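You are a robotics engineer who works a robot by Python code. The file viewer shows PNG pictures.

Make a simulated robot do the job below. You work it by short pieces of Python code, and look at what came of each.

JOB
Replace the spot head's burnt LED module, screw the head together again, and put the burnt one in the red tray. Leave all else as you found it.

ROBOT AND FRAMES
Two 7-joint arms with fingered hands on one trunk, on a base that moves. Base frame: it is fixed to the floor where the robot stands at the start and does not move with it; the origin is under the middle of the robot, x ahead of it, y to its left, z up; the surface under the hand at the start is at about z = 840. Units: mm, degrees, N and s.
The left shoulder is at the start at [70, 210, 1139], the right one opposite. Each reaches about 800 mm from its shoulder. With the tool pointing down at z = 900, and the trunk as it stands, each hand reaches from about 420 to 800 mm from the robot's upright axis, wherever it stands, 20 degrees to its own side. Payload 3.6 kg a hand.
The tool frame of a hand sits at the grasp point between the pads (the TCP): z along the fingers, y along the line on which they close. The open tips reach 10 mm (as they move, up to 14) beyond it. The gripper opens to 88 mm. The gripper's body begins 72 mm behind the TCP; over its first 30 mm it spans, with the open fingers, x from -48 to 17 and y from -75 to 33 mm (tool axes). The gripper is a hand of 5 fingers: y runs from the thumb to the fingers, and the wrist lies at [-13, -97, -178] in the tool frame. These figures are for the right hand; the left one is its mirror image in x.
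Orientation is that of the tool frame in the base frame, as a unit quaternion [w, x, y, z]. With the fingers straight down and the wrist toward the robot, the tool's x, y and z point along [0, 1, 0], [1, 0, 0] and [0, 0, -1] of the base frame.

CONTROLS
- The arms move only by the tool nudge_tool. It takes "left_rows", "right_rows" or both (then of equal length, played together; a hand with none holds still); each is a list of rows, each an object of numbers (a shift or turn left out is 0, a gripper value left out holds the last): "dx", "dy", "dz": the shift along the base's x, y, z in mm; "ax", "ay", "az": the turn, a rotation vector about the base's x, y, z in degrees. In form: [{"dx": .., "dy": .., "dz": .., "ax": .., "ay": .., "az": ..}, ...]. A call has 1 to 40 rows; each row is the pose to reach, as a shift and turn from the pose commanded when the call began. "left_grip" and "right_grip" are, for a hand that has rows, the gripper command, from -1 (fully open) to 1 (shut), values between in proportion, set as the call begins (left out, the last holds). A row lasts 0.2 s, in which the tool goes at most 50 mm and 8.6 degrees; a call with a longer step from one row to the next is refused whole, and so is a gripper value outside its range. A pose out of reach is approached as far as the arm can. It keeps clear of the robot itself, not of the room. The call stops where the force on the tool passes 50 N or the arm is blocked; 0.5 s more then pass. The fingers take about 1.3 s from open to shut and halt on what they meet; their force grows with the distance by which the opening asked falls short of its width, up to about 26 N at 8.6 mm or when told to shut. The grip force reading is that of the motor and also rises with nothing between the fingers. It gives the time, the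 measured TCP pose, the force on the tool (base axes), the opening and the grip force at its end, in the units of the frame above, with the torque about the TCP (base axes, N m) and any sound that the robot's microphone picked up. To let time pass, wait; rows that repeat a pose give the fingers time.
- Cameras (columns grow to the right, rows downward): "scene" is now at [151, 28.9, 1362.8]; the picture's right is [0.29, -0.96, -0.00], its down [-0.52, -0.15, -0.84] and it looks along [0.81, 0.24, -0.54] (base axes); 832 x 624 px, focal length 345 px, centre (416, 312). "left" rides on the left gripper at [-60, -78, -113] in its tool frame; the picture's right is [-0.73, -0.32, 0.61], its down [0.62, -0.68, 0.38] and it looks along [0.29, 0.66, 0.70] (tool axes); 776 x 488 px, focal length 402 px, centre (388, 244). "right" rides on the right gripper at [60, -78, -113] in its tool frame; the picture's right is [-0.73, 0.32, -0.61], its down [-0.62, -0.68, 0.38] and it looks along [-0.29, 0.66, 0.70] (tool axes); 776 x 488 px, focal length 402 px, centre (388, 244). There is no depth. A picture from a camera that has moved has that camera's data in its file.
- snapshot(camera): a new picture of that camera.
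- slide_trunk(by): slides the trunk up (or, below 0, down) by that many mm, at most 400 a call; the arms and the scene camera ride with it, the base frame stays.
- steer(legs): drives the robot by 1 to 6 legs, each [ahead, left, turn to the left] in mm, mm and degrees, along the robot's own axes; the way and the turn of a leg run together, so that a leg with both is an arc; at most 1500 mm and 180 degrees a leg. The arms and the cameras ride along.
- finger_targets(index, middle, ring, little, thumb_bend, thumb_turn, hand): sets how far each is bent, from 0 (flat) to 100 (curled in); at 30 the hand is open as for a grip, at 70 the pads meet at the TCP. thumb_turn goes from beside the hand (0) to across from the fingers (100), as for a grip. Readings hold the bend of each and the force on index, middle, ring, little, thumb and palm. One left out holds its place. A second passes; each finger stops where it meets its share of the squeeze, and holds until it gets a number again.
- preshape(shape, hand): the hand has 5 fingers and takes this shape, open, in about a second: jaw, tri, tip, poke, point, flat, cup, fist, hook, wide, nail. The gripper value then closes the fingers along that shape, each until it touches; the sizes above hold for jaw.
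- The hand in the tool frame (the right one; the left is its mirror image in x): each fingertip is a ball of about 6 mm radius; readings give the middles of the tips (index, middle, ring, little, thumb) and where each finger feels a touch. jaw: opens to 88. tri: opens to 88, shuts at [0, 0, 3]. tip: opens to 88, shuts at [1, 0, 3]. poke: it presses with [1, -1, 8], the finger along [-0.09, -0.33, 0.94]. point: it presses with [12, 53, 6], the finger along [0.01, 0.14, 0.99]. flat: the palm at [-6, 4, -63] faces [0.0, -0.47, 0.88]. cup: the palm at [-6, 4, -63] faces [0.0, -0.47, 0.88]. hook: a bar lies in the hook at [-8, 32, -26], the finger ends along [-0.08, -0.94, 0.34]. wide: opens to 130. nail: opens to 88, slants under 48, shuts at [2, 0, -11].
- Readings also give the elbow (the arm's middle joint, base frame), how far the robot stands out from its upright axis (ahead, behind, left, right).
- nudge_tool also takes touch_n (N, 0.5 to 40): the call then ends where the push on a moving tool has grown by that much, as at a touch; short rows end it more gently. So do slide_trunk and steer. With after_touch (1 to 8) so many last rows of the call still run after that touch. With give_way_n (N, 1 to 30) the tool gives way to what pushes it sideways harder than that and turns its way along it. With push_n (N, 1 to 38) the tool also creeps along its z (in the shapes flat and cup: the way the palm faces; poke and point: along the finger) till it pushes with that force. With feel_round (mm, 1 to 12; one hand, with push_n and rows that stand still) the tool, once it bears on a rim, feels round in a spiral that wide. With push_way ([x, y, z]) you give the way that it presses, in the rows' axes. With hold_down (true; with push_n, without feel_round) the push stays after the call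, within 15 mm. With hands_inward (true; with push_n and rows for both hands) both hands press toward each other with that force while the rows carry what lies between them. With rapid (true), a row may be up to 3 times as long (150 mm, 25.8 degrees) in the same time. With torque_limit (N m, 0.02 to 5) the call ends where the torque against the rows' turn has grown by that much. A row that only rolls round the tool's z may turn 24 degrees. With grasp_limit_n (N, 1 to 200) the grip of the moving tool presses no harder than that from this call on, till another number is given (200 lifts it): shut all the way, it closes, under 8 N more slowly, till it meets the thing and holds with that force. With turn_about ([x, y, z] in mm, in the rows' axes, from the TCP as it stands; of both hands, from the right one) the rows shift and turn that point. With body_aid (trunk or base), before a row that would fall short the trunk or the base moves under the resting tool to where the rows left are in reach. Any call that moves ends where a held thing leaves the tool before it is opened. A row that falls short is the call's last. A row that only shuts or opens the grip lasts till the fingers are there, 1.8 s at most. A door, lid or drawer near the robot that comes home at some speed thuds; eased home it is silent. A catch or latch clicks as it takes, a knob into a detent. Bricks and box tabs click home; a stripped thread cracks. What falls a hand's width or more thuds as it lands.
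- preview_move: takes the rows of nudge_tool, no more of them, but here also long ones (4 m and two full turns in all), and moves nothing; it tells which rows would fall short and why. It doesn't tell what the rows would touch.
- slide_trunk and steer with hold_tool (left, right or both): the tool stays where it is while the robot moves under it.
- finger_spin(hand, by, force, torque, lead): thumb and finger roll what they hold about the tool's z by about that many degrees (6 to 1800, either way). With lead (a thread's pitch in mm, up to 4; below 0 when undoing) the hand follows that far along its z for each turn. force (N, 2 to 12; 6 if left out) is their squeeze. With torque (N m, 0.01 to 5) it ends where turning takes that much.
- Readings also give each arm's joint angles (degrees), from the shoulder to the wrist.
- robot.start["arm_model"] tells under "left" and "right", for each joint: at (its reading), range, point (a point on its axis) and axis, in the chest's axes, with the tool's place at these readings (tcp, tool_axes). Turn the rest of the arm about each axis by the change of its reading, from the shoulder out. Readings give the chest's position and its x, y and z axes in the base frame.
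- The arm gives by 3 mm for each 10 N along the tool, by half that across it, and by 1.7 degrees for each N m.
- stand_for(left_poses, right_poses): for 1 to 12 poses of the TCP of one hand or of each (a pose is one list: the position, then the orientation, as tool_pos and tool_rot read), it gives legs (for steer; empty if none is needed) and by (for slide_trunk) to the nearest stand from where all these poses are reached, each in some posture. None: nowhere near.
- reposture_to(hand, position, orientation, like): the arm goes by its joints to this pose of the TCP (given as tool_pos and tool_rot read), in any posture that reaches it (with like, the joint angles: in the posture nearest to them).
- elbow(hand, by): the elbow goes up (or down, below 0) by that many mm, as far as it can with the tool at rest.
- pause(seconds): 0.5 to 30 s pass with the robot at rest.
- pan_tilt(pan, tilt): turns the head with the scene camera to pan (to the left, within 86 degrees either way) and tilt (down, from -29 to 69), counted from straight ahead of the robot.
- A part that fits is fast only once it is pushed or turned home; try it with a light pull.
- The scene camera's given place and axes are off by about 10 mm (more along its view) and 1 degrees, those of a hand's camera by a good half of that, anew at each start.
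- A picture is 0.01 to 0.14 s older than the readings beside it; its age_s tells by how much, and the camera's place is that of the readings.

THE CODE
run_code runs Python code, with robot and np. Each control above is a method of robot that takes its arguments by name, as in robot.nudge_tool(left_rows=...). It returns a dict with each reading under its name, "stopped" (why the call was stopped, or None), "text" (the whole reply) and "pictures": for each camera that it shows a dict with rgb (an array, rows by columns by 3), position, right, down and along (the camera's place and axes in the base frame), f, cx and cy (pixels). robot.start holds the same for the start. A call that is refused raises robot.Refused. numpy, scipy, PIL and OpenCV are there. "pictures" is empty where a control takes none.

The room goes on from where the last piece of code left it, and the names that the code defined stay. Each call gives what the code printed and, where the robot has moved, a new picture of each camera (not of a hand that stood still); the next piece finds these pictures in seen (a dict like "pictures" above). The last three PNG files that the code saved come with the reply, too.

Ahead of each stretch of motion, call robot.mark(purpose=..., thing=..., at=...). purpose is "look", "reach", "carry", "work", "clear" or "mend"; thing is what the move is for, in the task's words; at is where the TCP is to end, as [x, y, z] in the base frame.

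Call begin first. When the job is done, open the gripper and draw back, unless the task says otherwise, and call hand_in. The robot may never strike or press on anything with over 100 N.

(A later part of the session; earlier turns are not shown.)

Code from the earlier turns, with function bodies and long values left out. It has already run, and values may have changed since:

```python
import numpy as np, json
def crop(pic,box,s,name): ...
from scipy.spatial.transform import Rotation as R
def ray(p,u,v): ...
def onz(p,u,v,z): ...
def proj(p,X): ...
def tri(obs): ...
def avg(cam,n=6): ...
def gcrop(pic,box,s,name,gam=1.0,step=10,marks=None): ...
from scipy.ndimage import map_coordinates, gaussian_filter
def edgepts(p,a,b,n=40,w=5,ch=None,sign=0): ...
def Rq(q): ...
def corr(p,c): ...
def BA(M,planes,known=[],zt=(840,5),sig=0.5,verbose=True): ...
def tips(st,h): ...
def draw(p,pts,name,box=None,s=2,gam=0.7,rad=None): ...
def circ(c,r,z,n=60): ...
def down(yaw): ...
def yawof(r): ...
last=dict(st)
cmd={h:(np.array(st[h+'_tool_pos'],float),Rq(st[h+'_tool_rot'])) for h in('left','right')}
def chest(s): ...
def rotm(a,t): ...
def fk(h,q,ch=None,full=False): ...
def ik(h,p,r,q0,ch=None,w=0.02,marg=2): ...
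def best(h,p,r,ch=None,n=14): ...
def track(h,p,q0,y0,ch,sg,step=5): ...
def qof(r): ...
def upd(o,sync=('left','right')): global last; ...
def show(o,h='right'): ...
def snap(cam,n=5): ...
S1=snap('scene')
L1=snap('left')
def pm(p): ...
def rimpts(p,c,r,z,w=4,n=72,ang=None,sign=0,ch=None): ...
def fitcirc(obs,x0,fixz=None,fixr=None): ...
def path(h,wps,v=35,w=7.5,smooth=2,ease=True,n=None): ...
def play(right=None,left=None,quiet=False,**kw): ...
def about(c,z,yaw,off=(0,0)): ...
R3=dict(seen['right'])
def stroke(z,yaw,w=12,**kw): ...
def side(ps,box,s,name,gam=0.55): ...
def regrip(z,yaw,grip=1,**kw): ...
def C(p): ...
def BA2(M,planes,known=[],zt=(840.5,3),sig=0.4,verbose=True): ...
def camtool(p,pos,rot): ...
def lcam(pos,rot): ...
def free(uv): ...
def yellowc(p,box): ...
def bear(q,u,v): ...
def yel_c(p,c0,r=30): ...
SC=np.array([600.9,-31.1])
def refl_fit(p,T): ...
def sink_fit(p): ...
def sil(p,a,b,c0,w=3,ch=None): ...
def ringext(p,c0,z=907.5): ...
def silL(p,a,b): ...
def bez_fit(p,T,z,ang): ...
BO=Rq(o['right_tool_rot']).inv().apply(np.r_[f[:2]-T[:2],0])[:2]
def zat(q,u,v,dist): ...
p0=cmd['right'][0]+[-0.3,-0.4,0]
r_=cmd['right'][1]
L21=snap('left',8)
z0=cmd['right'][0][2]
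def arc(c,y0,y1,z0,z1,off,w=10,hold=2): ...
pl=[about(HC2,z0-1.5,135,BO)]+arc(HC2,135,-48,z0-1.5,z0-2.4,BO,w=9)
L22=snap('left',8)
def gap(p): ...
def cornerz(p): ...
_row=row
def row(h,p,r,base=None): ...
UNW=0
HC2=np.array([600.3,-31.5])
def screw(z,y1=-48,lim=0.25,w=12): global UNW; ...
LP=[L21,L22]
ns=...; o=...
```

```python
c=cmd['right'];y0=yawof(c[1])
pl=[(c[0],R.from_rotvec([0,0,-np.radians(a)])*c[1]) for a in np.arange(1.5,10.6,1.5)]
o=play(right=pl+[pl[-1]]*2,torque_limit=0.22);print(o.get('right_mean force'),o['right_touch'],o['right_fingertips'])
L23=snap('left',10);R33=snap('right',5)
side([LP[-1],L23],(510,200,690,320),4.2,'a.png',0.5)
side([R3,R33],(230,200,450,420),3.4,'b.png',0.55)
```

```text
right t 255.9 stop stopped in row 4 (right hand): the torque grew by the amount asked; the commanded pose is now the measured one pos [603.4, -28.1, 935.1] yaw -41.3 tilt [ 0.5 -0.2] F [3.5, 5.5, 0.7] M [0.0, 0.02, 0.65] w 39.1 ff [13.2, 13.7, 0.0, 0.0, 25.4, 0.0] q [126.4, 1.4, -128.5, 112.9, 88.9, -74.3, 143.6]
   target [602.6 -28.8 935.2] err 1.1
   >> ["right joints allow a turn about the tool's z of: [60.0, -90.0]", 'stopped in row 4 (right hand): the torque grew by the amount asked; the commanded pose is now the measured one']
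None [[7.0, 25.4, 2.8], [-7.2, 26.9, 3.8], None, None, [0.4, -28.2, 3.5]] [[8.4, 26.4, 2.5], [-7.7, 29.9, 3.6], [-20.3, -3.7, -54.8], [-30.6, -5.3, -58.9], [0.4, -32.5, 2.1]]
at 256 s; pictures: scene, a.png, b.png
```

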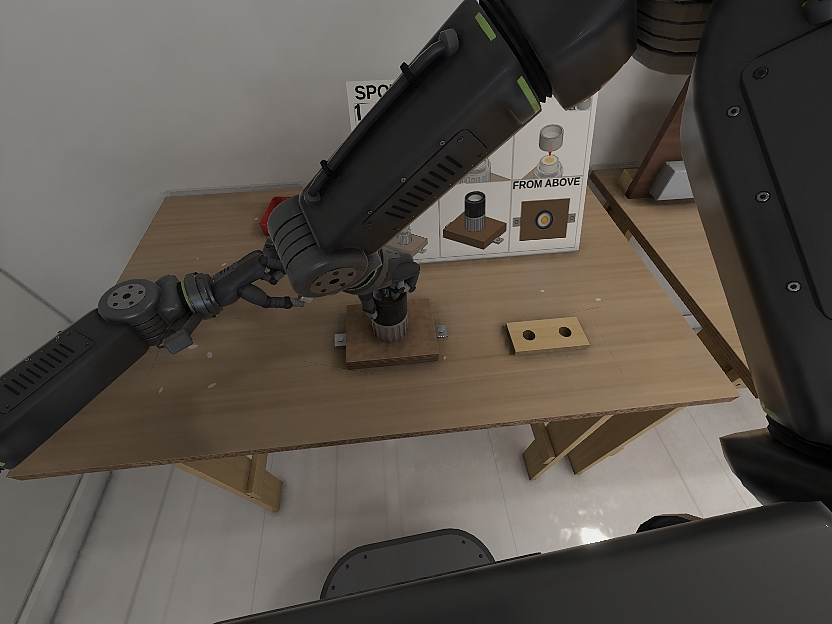

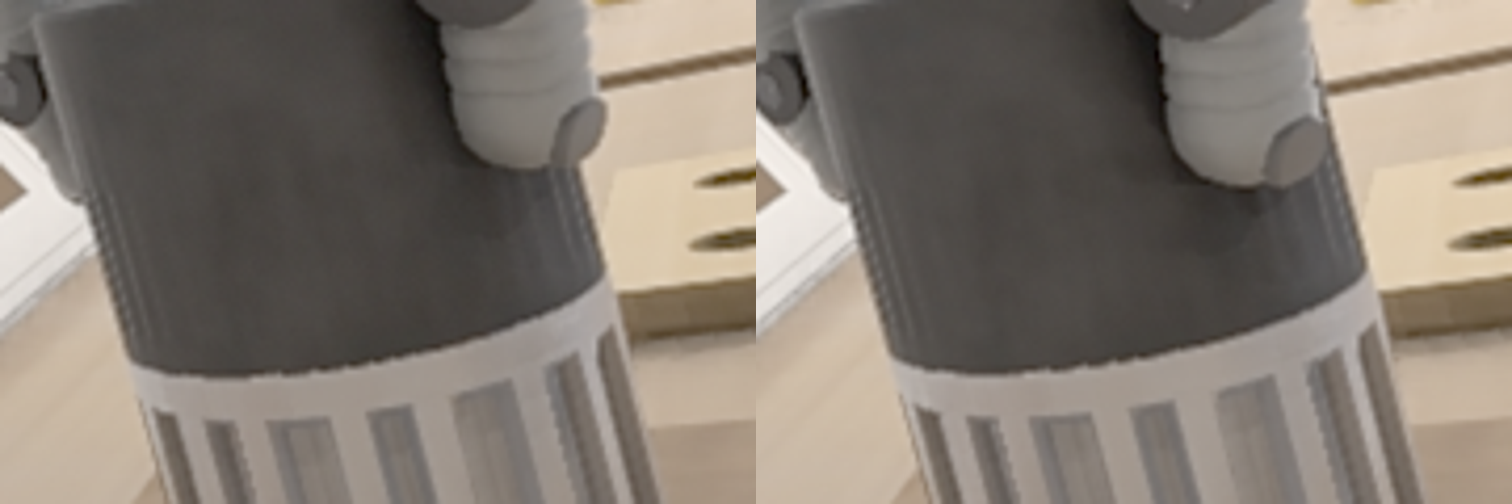

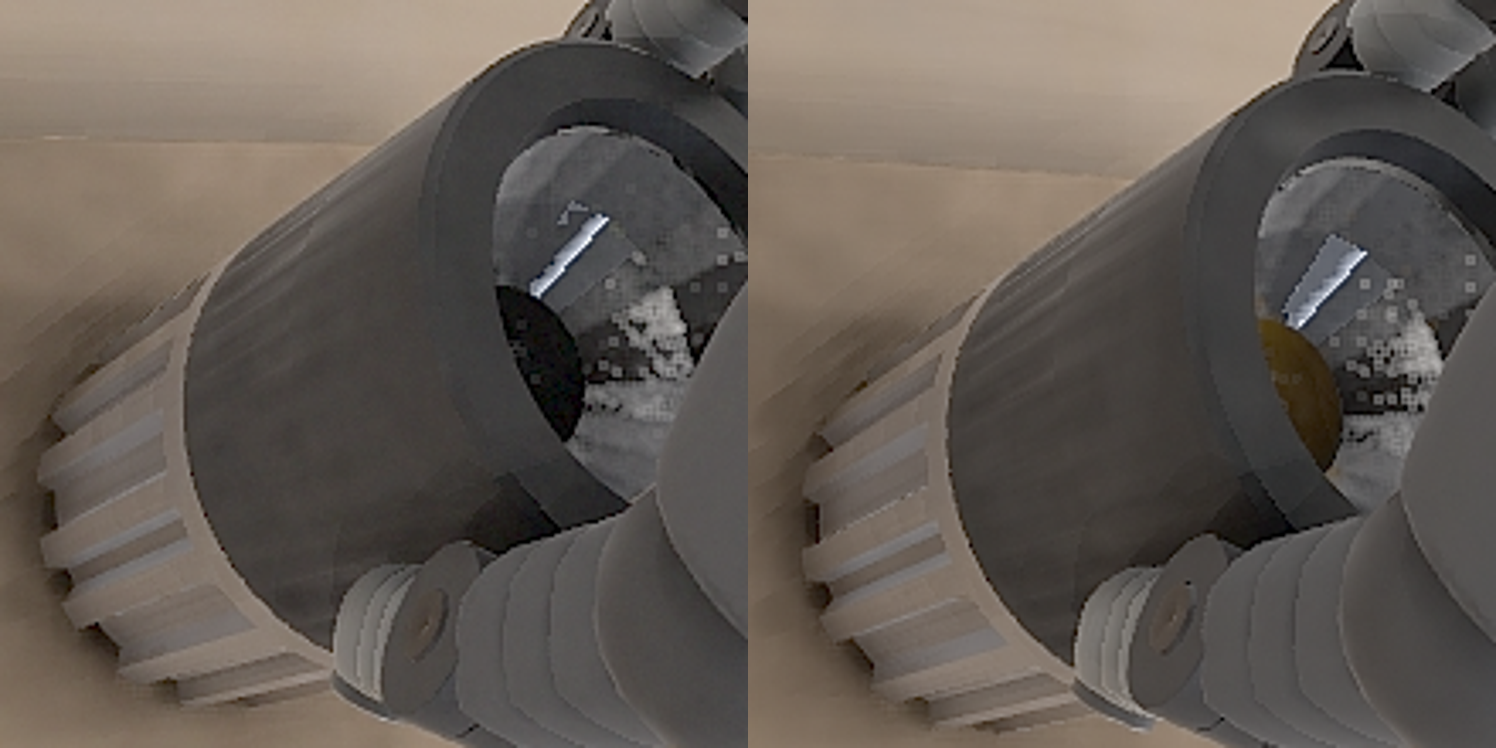

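```python
robot.mark(purpose='clear',thing="the spot head",at=[570,-250,1030])
c=cmd['right']
o=play(right=[(np.array([601.,-30,c[0][2]]),c[1])]*3,right_grip=-1)
o=play(right=path('right',[([601,-30,985],down(-35)),([598,-70,1025],down(0)),([570,-250,1030],down(35))],v=30,w=8))
S8=snap('scene',8);L24=snap('left',6)
TC=np.mean([onz(C(L1),u,v,868) for u,v in [(420,140),(531,63),(568,122),(438,199)]],0);print('tray',TC,[onz(C(L1),u,v,868) for u,v in [(420,140),(531,63),(568,122),(438,199)]])
print('tray scene',[onz(C(S8),u,v,868) for u,v in [(274,197),(336,199),(329,229),(260,226)]])
cmd['left']=(np.array(last['left_tool_pos']),Rq(last['left_tool_rot']))
def tray_rot(yaw,t): return R.from_rotvec([0,-np.radians(t),0])*down(yaw)
for yaw,t in((-35,20),(-35,25),(-20,20),(-50,28)):
    rt=tray_rot(yaw,t);q,e=ik('left',np.array([937,120,864.]),rt,np.array([70,20,-85,45,80,-30,10.]));print(yaw,t,round(e,1),q)
    pl=path('left',[([780,115,955],tray_rot(yaw,t)),([930,120,925],rt),([937,120,862],rt)],v=30,w=8)
    print(robot.preview_move(left_rows=[row('left',*x) for x in pl])['text'])
gcrop(S8,(245,185,350,250),10,'a.png',0.8)
side([S1,S8],(355,270,420,350),10,'b.png',0.6)
```

```text
right t 257.1 stop None pos [600.1, -29.8, 934.5] yaw -42.2 tilt [ 0.4 -0.1] F [-0.2, -0.3, 0.6] M [0.0, -0.03, -0.03] w 84.8 ff [0.0, 0.0, 0.0, 0.0, 0.0, 0.0] q [126.3, 1.5, -128.4, 113.2, 89.4, -74.8, 144.5]
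   target [601.  -30.  935.1] err 1.1
   >> ["right joints allow a turn about the tool's z of: [60.0, -90.0]"]
right t 260.8 stop None pos [567.5, -251.8, 1029.1] yaw 34.1 tilt [-0.4  0.1] F [0.4, -0.1, 0.2] M [-0.02, 0.0, 0.03] w 81.9 ff [0.1, 0.1, 0.1, 0.0, 0.0, 0.0] q [135.6, 81.9, -121.8, 130.6, 93.9, -60.5, 15.7]
   target [ 570. -250. 1030.] err 3.2
   >> ["right joints allow a turn about the tool's z of: [100.0, -90.0]"]
tray [927.98 121.18 868.  ] [array([989.36, 177.99, 868.  ]), array([957.29,  42.69, 868.  ]), array([866.14,  64.92, 868.  ]), array([899.13, 199.14, 868.  ])]
tray scene [array([988.33, 174.64, 868.  ]), array([957.23,  40.77, 868.  ]), array([856.68,  57.63, 868.  ]), array([890.26, 194.59, 868.  ])]
-35 20 0.9 [ 75.66   3.38 -68.94  12.45  95.13 -29.79 -48.41]
every row is in reach
left fingertips at the last pose, as now bent (base frame): [[950.0, 105.0, 863.0], [958.0, 117.0, 865.0], [927.0, 140.0, 916.0], [931.0, 149.0, 922.0], [922.0, 133.0, 854.0]]
-35 25 0.1 [ 73.24  11.85 -76.8   29.8   87.71 -22.31 -32.82]
every row is in reach
left fingertips at the last pose, as now bent (base frame): [[950.0, 105.0, 864.0], [957.0, 117.0, 867.0], [923.0, 140.0, 915.0], [925.0, 149.0, 921.0], [923.0, 133.0, 852.0]]
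-20 20 0.0 [ 76.85  11.25 -88.96  31.99  69.57 -23.01   9.48]
every row is in reach
left fingertips at the last pose, as now bent (base frame): [[954.0, 109.0, 864.0], [958.0, 122.0, 866.0], [922.0, 142.0, 914.0], [923.0, 152.0, 919.0], [920.0, 128.0, 853.0]]
-50 28 1.3 [ 73.82   4.42 -59.47  12.28 102.84 -32.46 -79.21]
every row is in reach
left fingertips at the last pose, as now bent (base frame): [[946.0, 102.0, 862.0], [955.0, 111.0, 867.0], [924.0, 137.0, 916.0], [928.0, 145.0, 923.0], [927.0, 137.0, 853.0]]
at 273 s; pictures: scene, right, a.png, b.png
```

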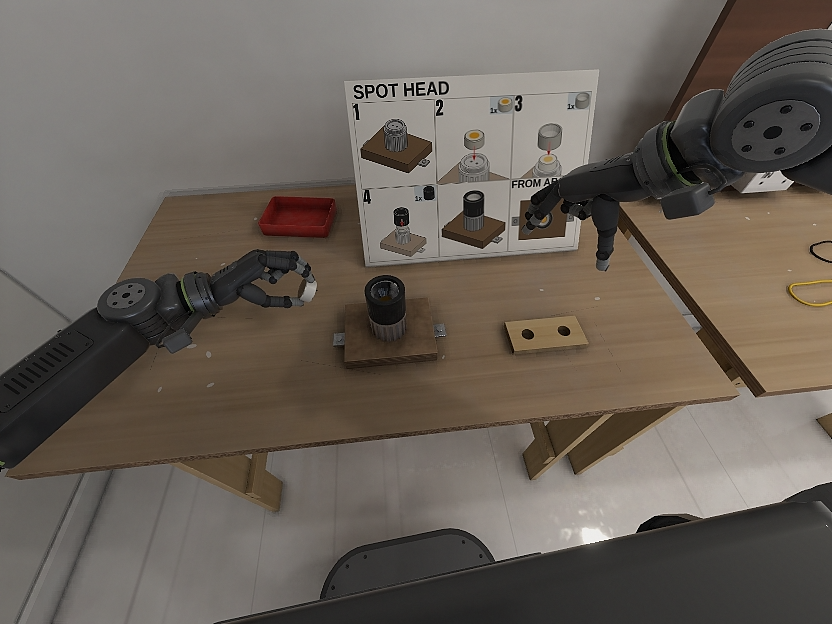

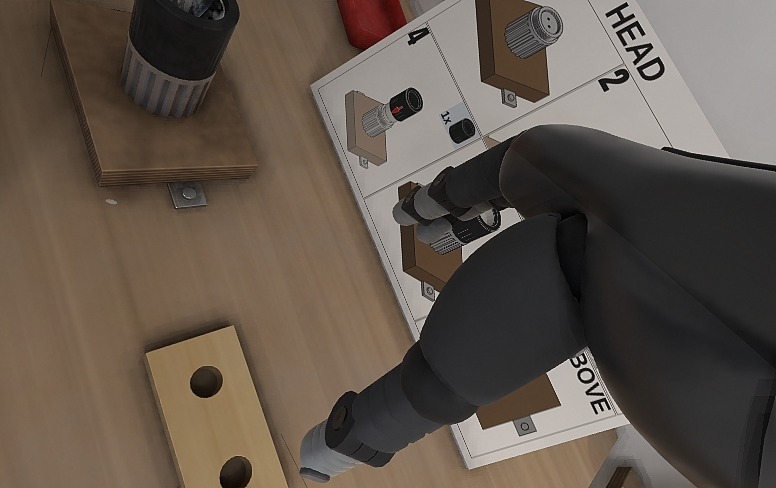

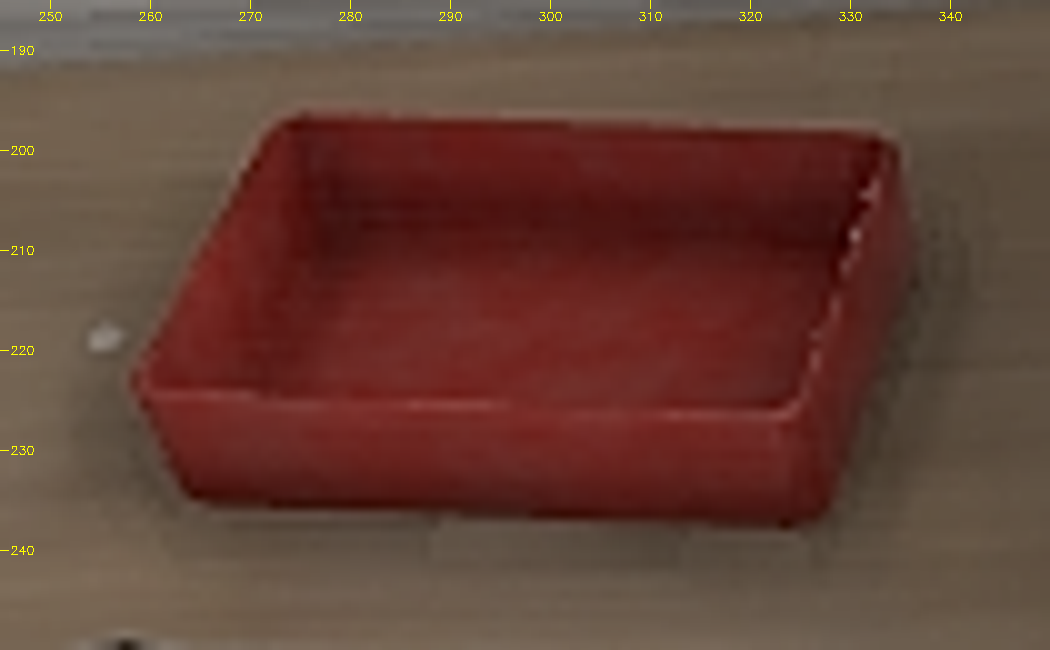

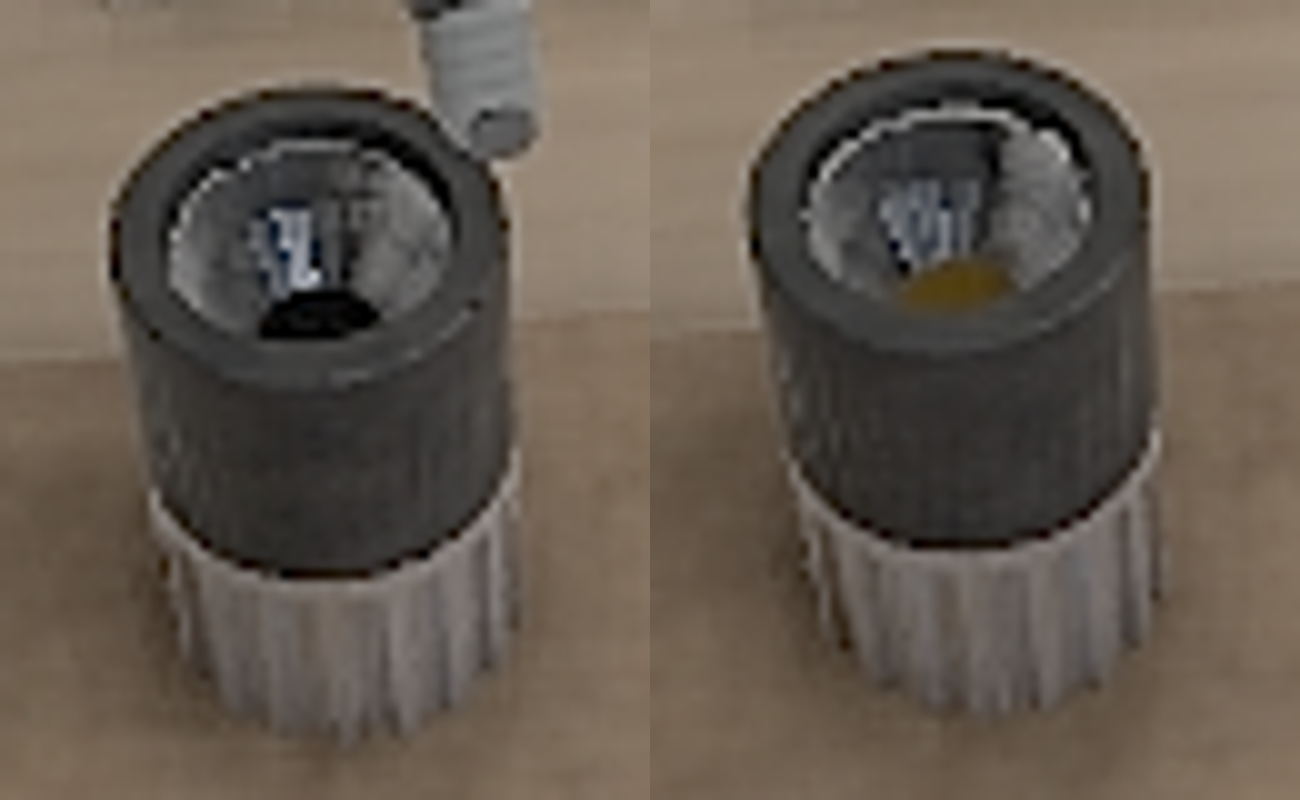

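```python
rt=tray_rot(-25,21)
robot.mark(purpose='carry',thing="the burnt LED module",at=[934,120,865])
o=play(left=path('left',[([780,118,955],R.from_rotvec([-np.radians(12),0,0])*rt),([925,121,930],rt),([932,120,905],rt)],v=30,w=8))
L25=snap('left',5)
corn=np.array([[989.4,178,868],[957.3,42.7,868],[866.1,64.9,868],[899.1,199.1,868]])
pts=np.vstack([corn[i]+(corn[(i+1)%4]-corn[i])*t for i in range(4) for t in np.linspace(0,1,12)]+[[934,120,843]])
draw(L25,pts,'a.png',(200,150,700,488),2.6,0.8);
```

```text
left t 278.5 stop None pos [933.8, 120.6, 902.9] yaw -26.7 tilt [20.3 -0.2] F [-1.0, 0.8, -1.0] M [0.04, -0.01, -0.02] w 22.9 ff [14.1, 12.0, 0.0, 0.0, 23.8, 0.1] q [77.4, 17.3, -80.5, 43.2, 64.8, -29.3, 5.2]
   target [932. 120. 905.] err 2.8
   >> ["left joints allow a turn about the tool's z of: [0.0, 0.0]"]
at 282 s; pictures: scene, left, a.png
```

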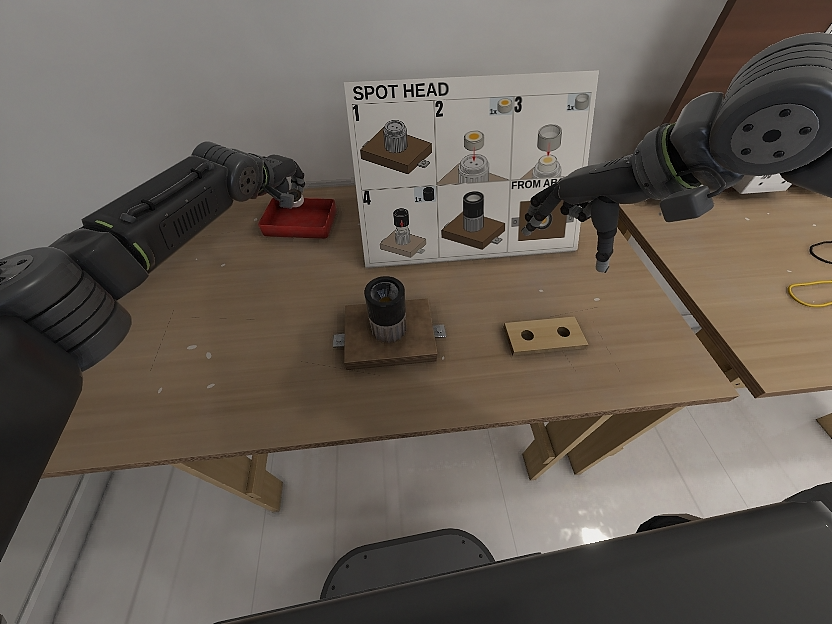

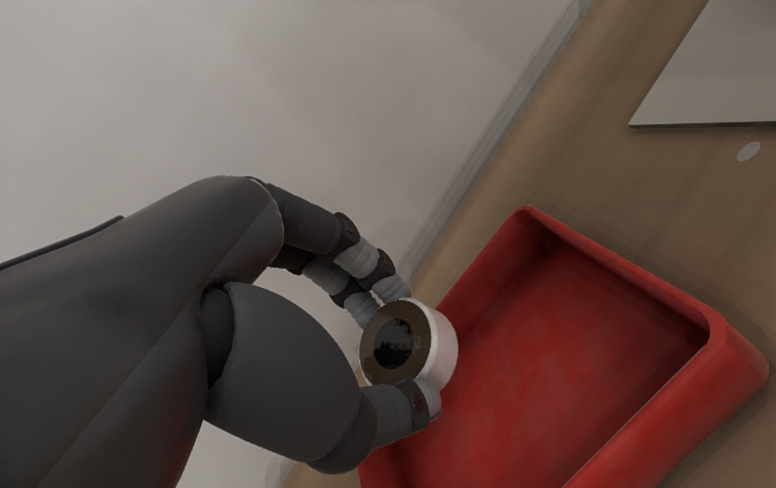

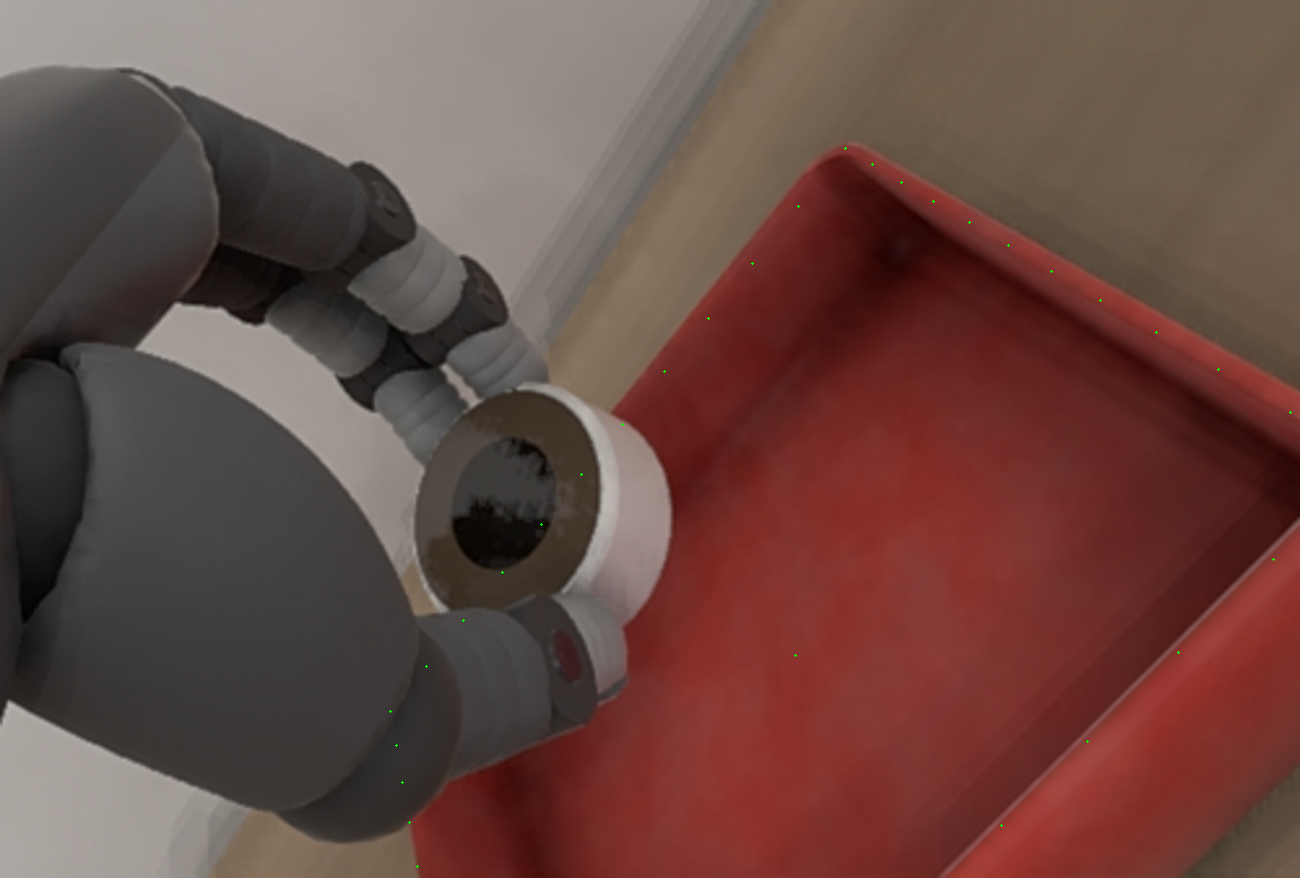

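```python
zs=[899,892,885,879,875]+list(np.arange(873,856,-1.6))
o=play(left=[(np.array([932.5,120,z]),rt) for z in zs],touch_n=2.5)
print(o['left_touch'],o['left_fingertips'])
```

```text
left t 287.7 stop stopped in row 14 (left hand): the force on the tool changed by as much as was asked; the commanded pose now lies on the row's line, as far along as the tool got pos [934.1, 121.0, 864.4] yaw -26.7 tilt [20.3 -0.2] F [-0.7, 1.4, 1.3] M [0.03, -0.03, -0.04] w 22.2 ff [10.9, 12.4, 0.0, 0.0, 24.2, 0.0] q [73.7, 14.1, -79.2, 36.6, 67.0, -25.0, -0.5]
   target [932.5 120.  857. ] err 7.6
   >> ["left joints allow a turn about the tool's z of: [0.0, 0.0]", "stopped in row 14 (left hand): the force on the tool changed by as much as was asked; the commanded pose now lies on the row's line, as far along as the tool got"]
[[-8.6, 15.3, 2.9], [7.1, 16.3, 2.6], None, None, [0.7, -16.5, 2.3]] [[-10.1, 18.1, 2.9], [6.8, 18.9, 2.7], [21.2, -4.0, -55.8], [31.4, -5.3, -58.5], [1.0, -21.0, 2.3]]
at 288 s; pictures: scene, left
```

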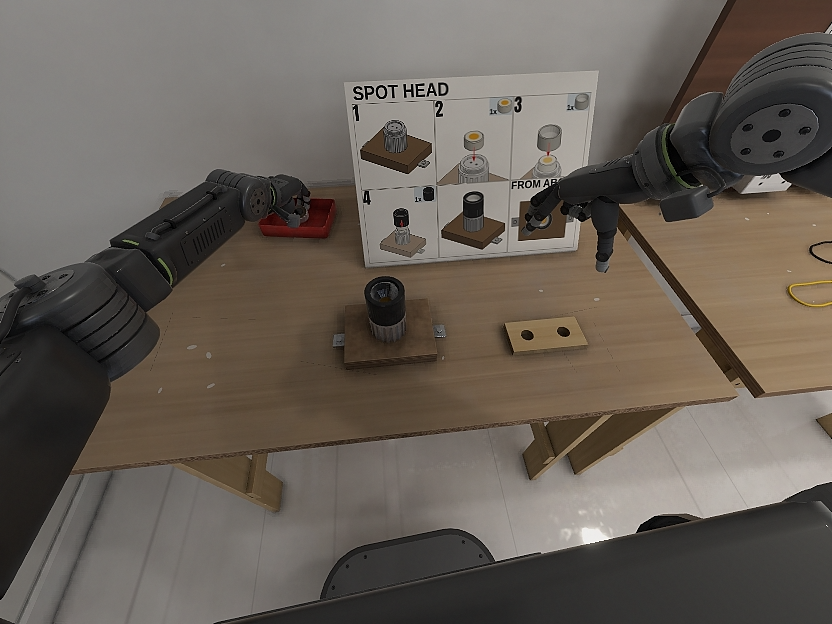

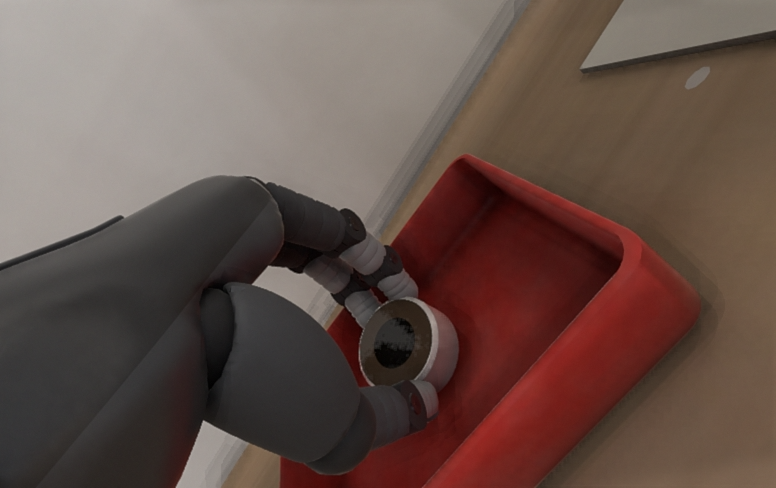

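```python
robot.mark(purpose='clear',thing="the burnt LED module",at=[690,210,1030])
c=cmd['left']
o=play(left=[c]*4,left_grip=0.0)
if o['stopped'] is None and max(o['left_finger forces'])<2:
    o=play(left=path('left',[(c[0]+[-6,0,35],c[1]),(c[0]+[-15,2,60],c[1])],v=14,smooth=1))
    L26=snap('left',3);draw(L26,[],'a.png',(250,150,776,488),2.4,0.8)
    o=play(left=path('left',[([820,160,985],tray_rot(-22,14)),([690,210,1030],tray_rot(-20,5))],v=35,w=8),left_grip=-1)
    S9=snap('scene',8)
    side([S8,S9],(245,180,350,250),7,'b.png',0.8)
    side([S1,S9],(320,260,620,390),2.6,'c.png',0.8)
```

```text
left t 291.0 stop None pos [934.2, 121.0, 864.1] yaw -26.7 tilt [20.3 -0.2] F [-0.3, 0.0, -0.3] M [0.0, 0.01, -0.05] w 44.1 ff [0.1, 0.0, 0.0, 0.0, 0.2, 0.0] q [73.7, 14.1, -79.2, 36.6, 67.0, -24.9, -0.5]
   target [934.1 121.  864.4] err 0.3
   >> ["left joints allow a turn about the tool's z of: [0.0, 0.0]"]
left t 293.1 stop None pos [919.1, 123.6, 923.2] yaw -26.7 tilt [20.4 -0.1] F [0.2, -0.1, 0.8] M [0.0, -0.02, 0.0] w 44.1 ff [0.0, 0.1, 0.0, 0.0, 0.0, 0.0] q [77.8, 22.4, -78.8, 53.9, 57.8, -34.0, 13.0]
   target [919.1 123.  924.4] err 1.3
   >> ["left joints allow a turn about the tool's z of: [0.0, -80.0]"]
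left t 298.7 stop None pos [687.4, 210.7, 1029.4] yaw -19.8 tilt [5.2 0.3] F [0.4, 0.2, 0.5] M [0.0, 0.0, -0.03] w 83.0 ff [0.1, 0.1, 0.0, 0.1, 0.1, 0.0] q [85.3, 61.3, -72.3, 115.1, 68.6, -69.3, 35.2]
   target [ 690.  210. 1030.] err 2.8
   >> ["left joints allow a turn about the tool's z of: [90.0, -100.0]"]
at 305 s; pictures: scene, left, a.png, b.png, c.png
```

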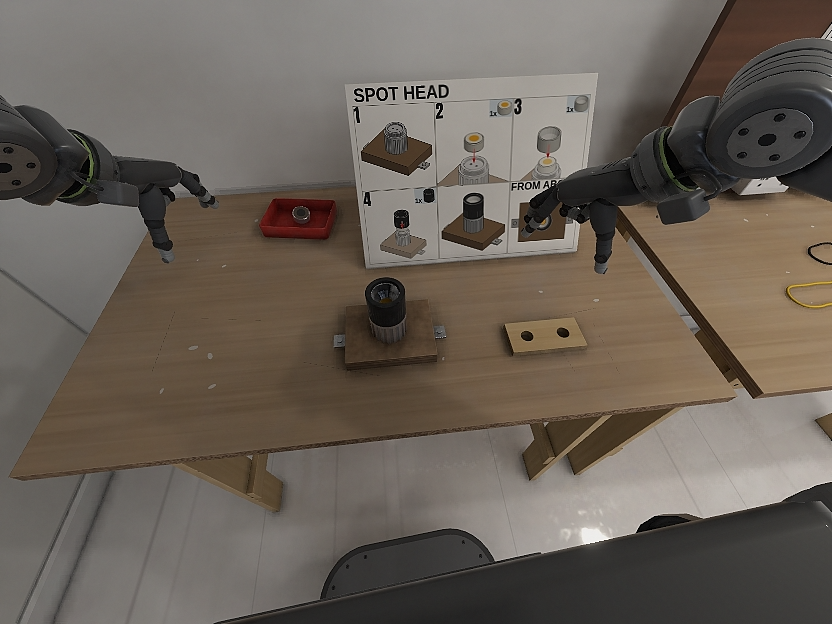

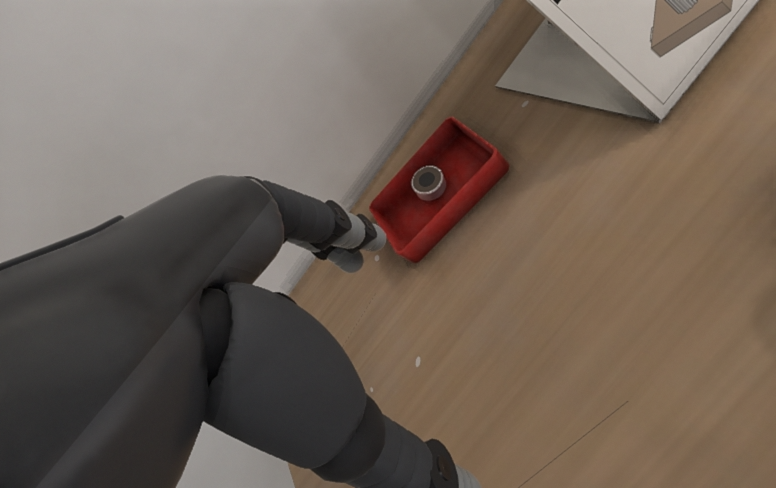

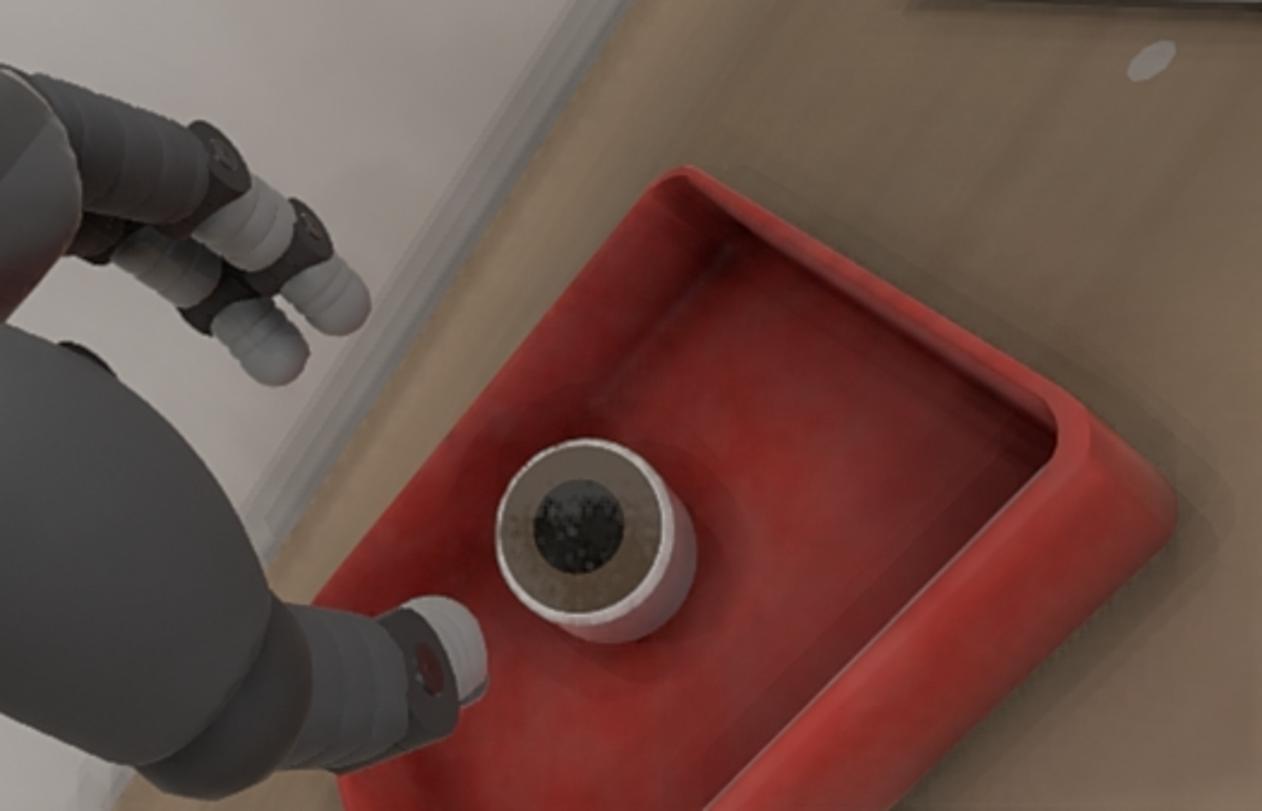

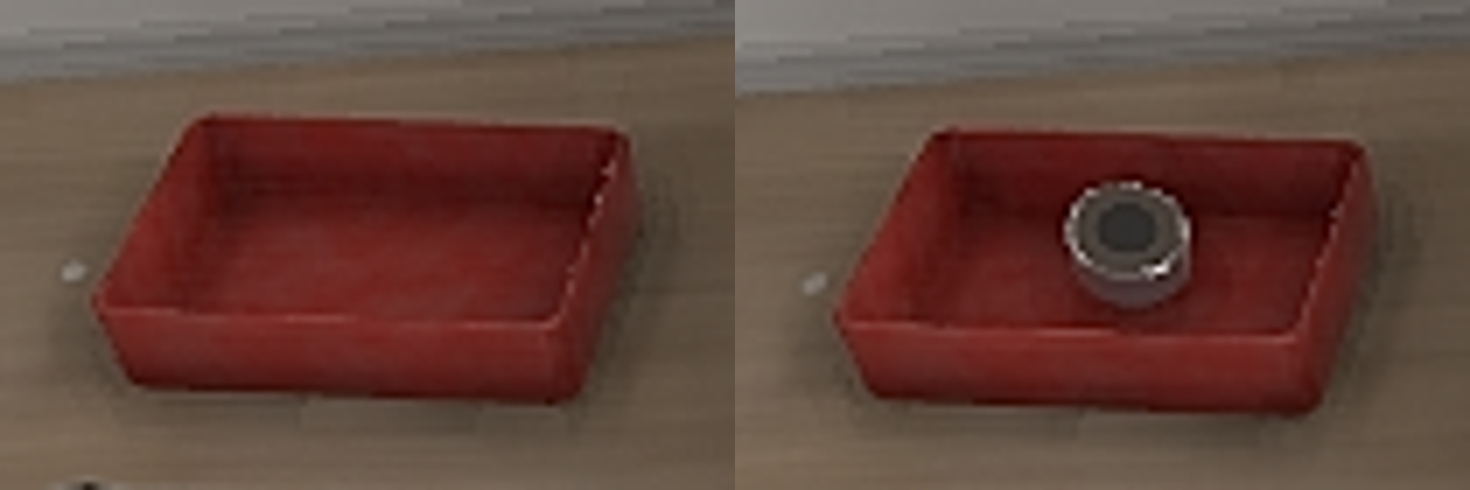

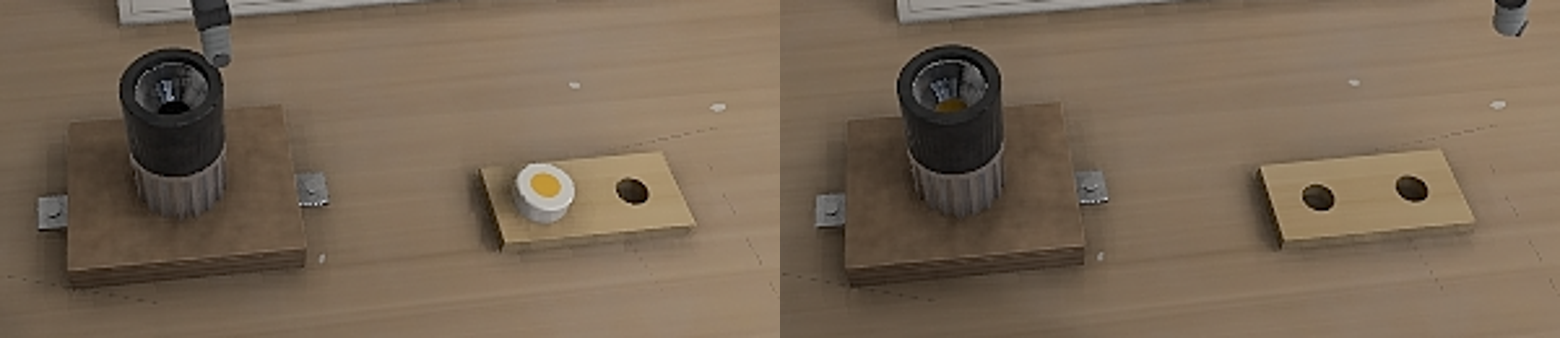

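Request:
hand_in()

```text
Handed in.
```

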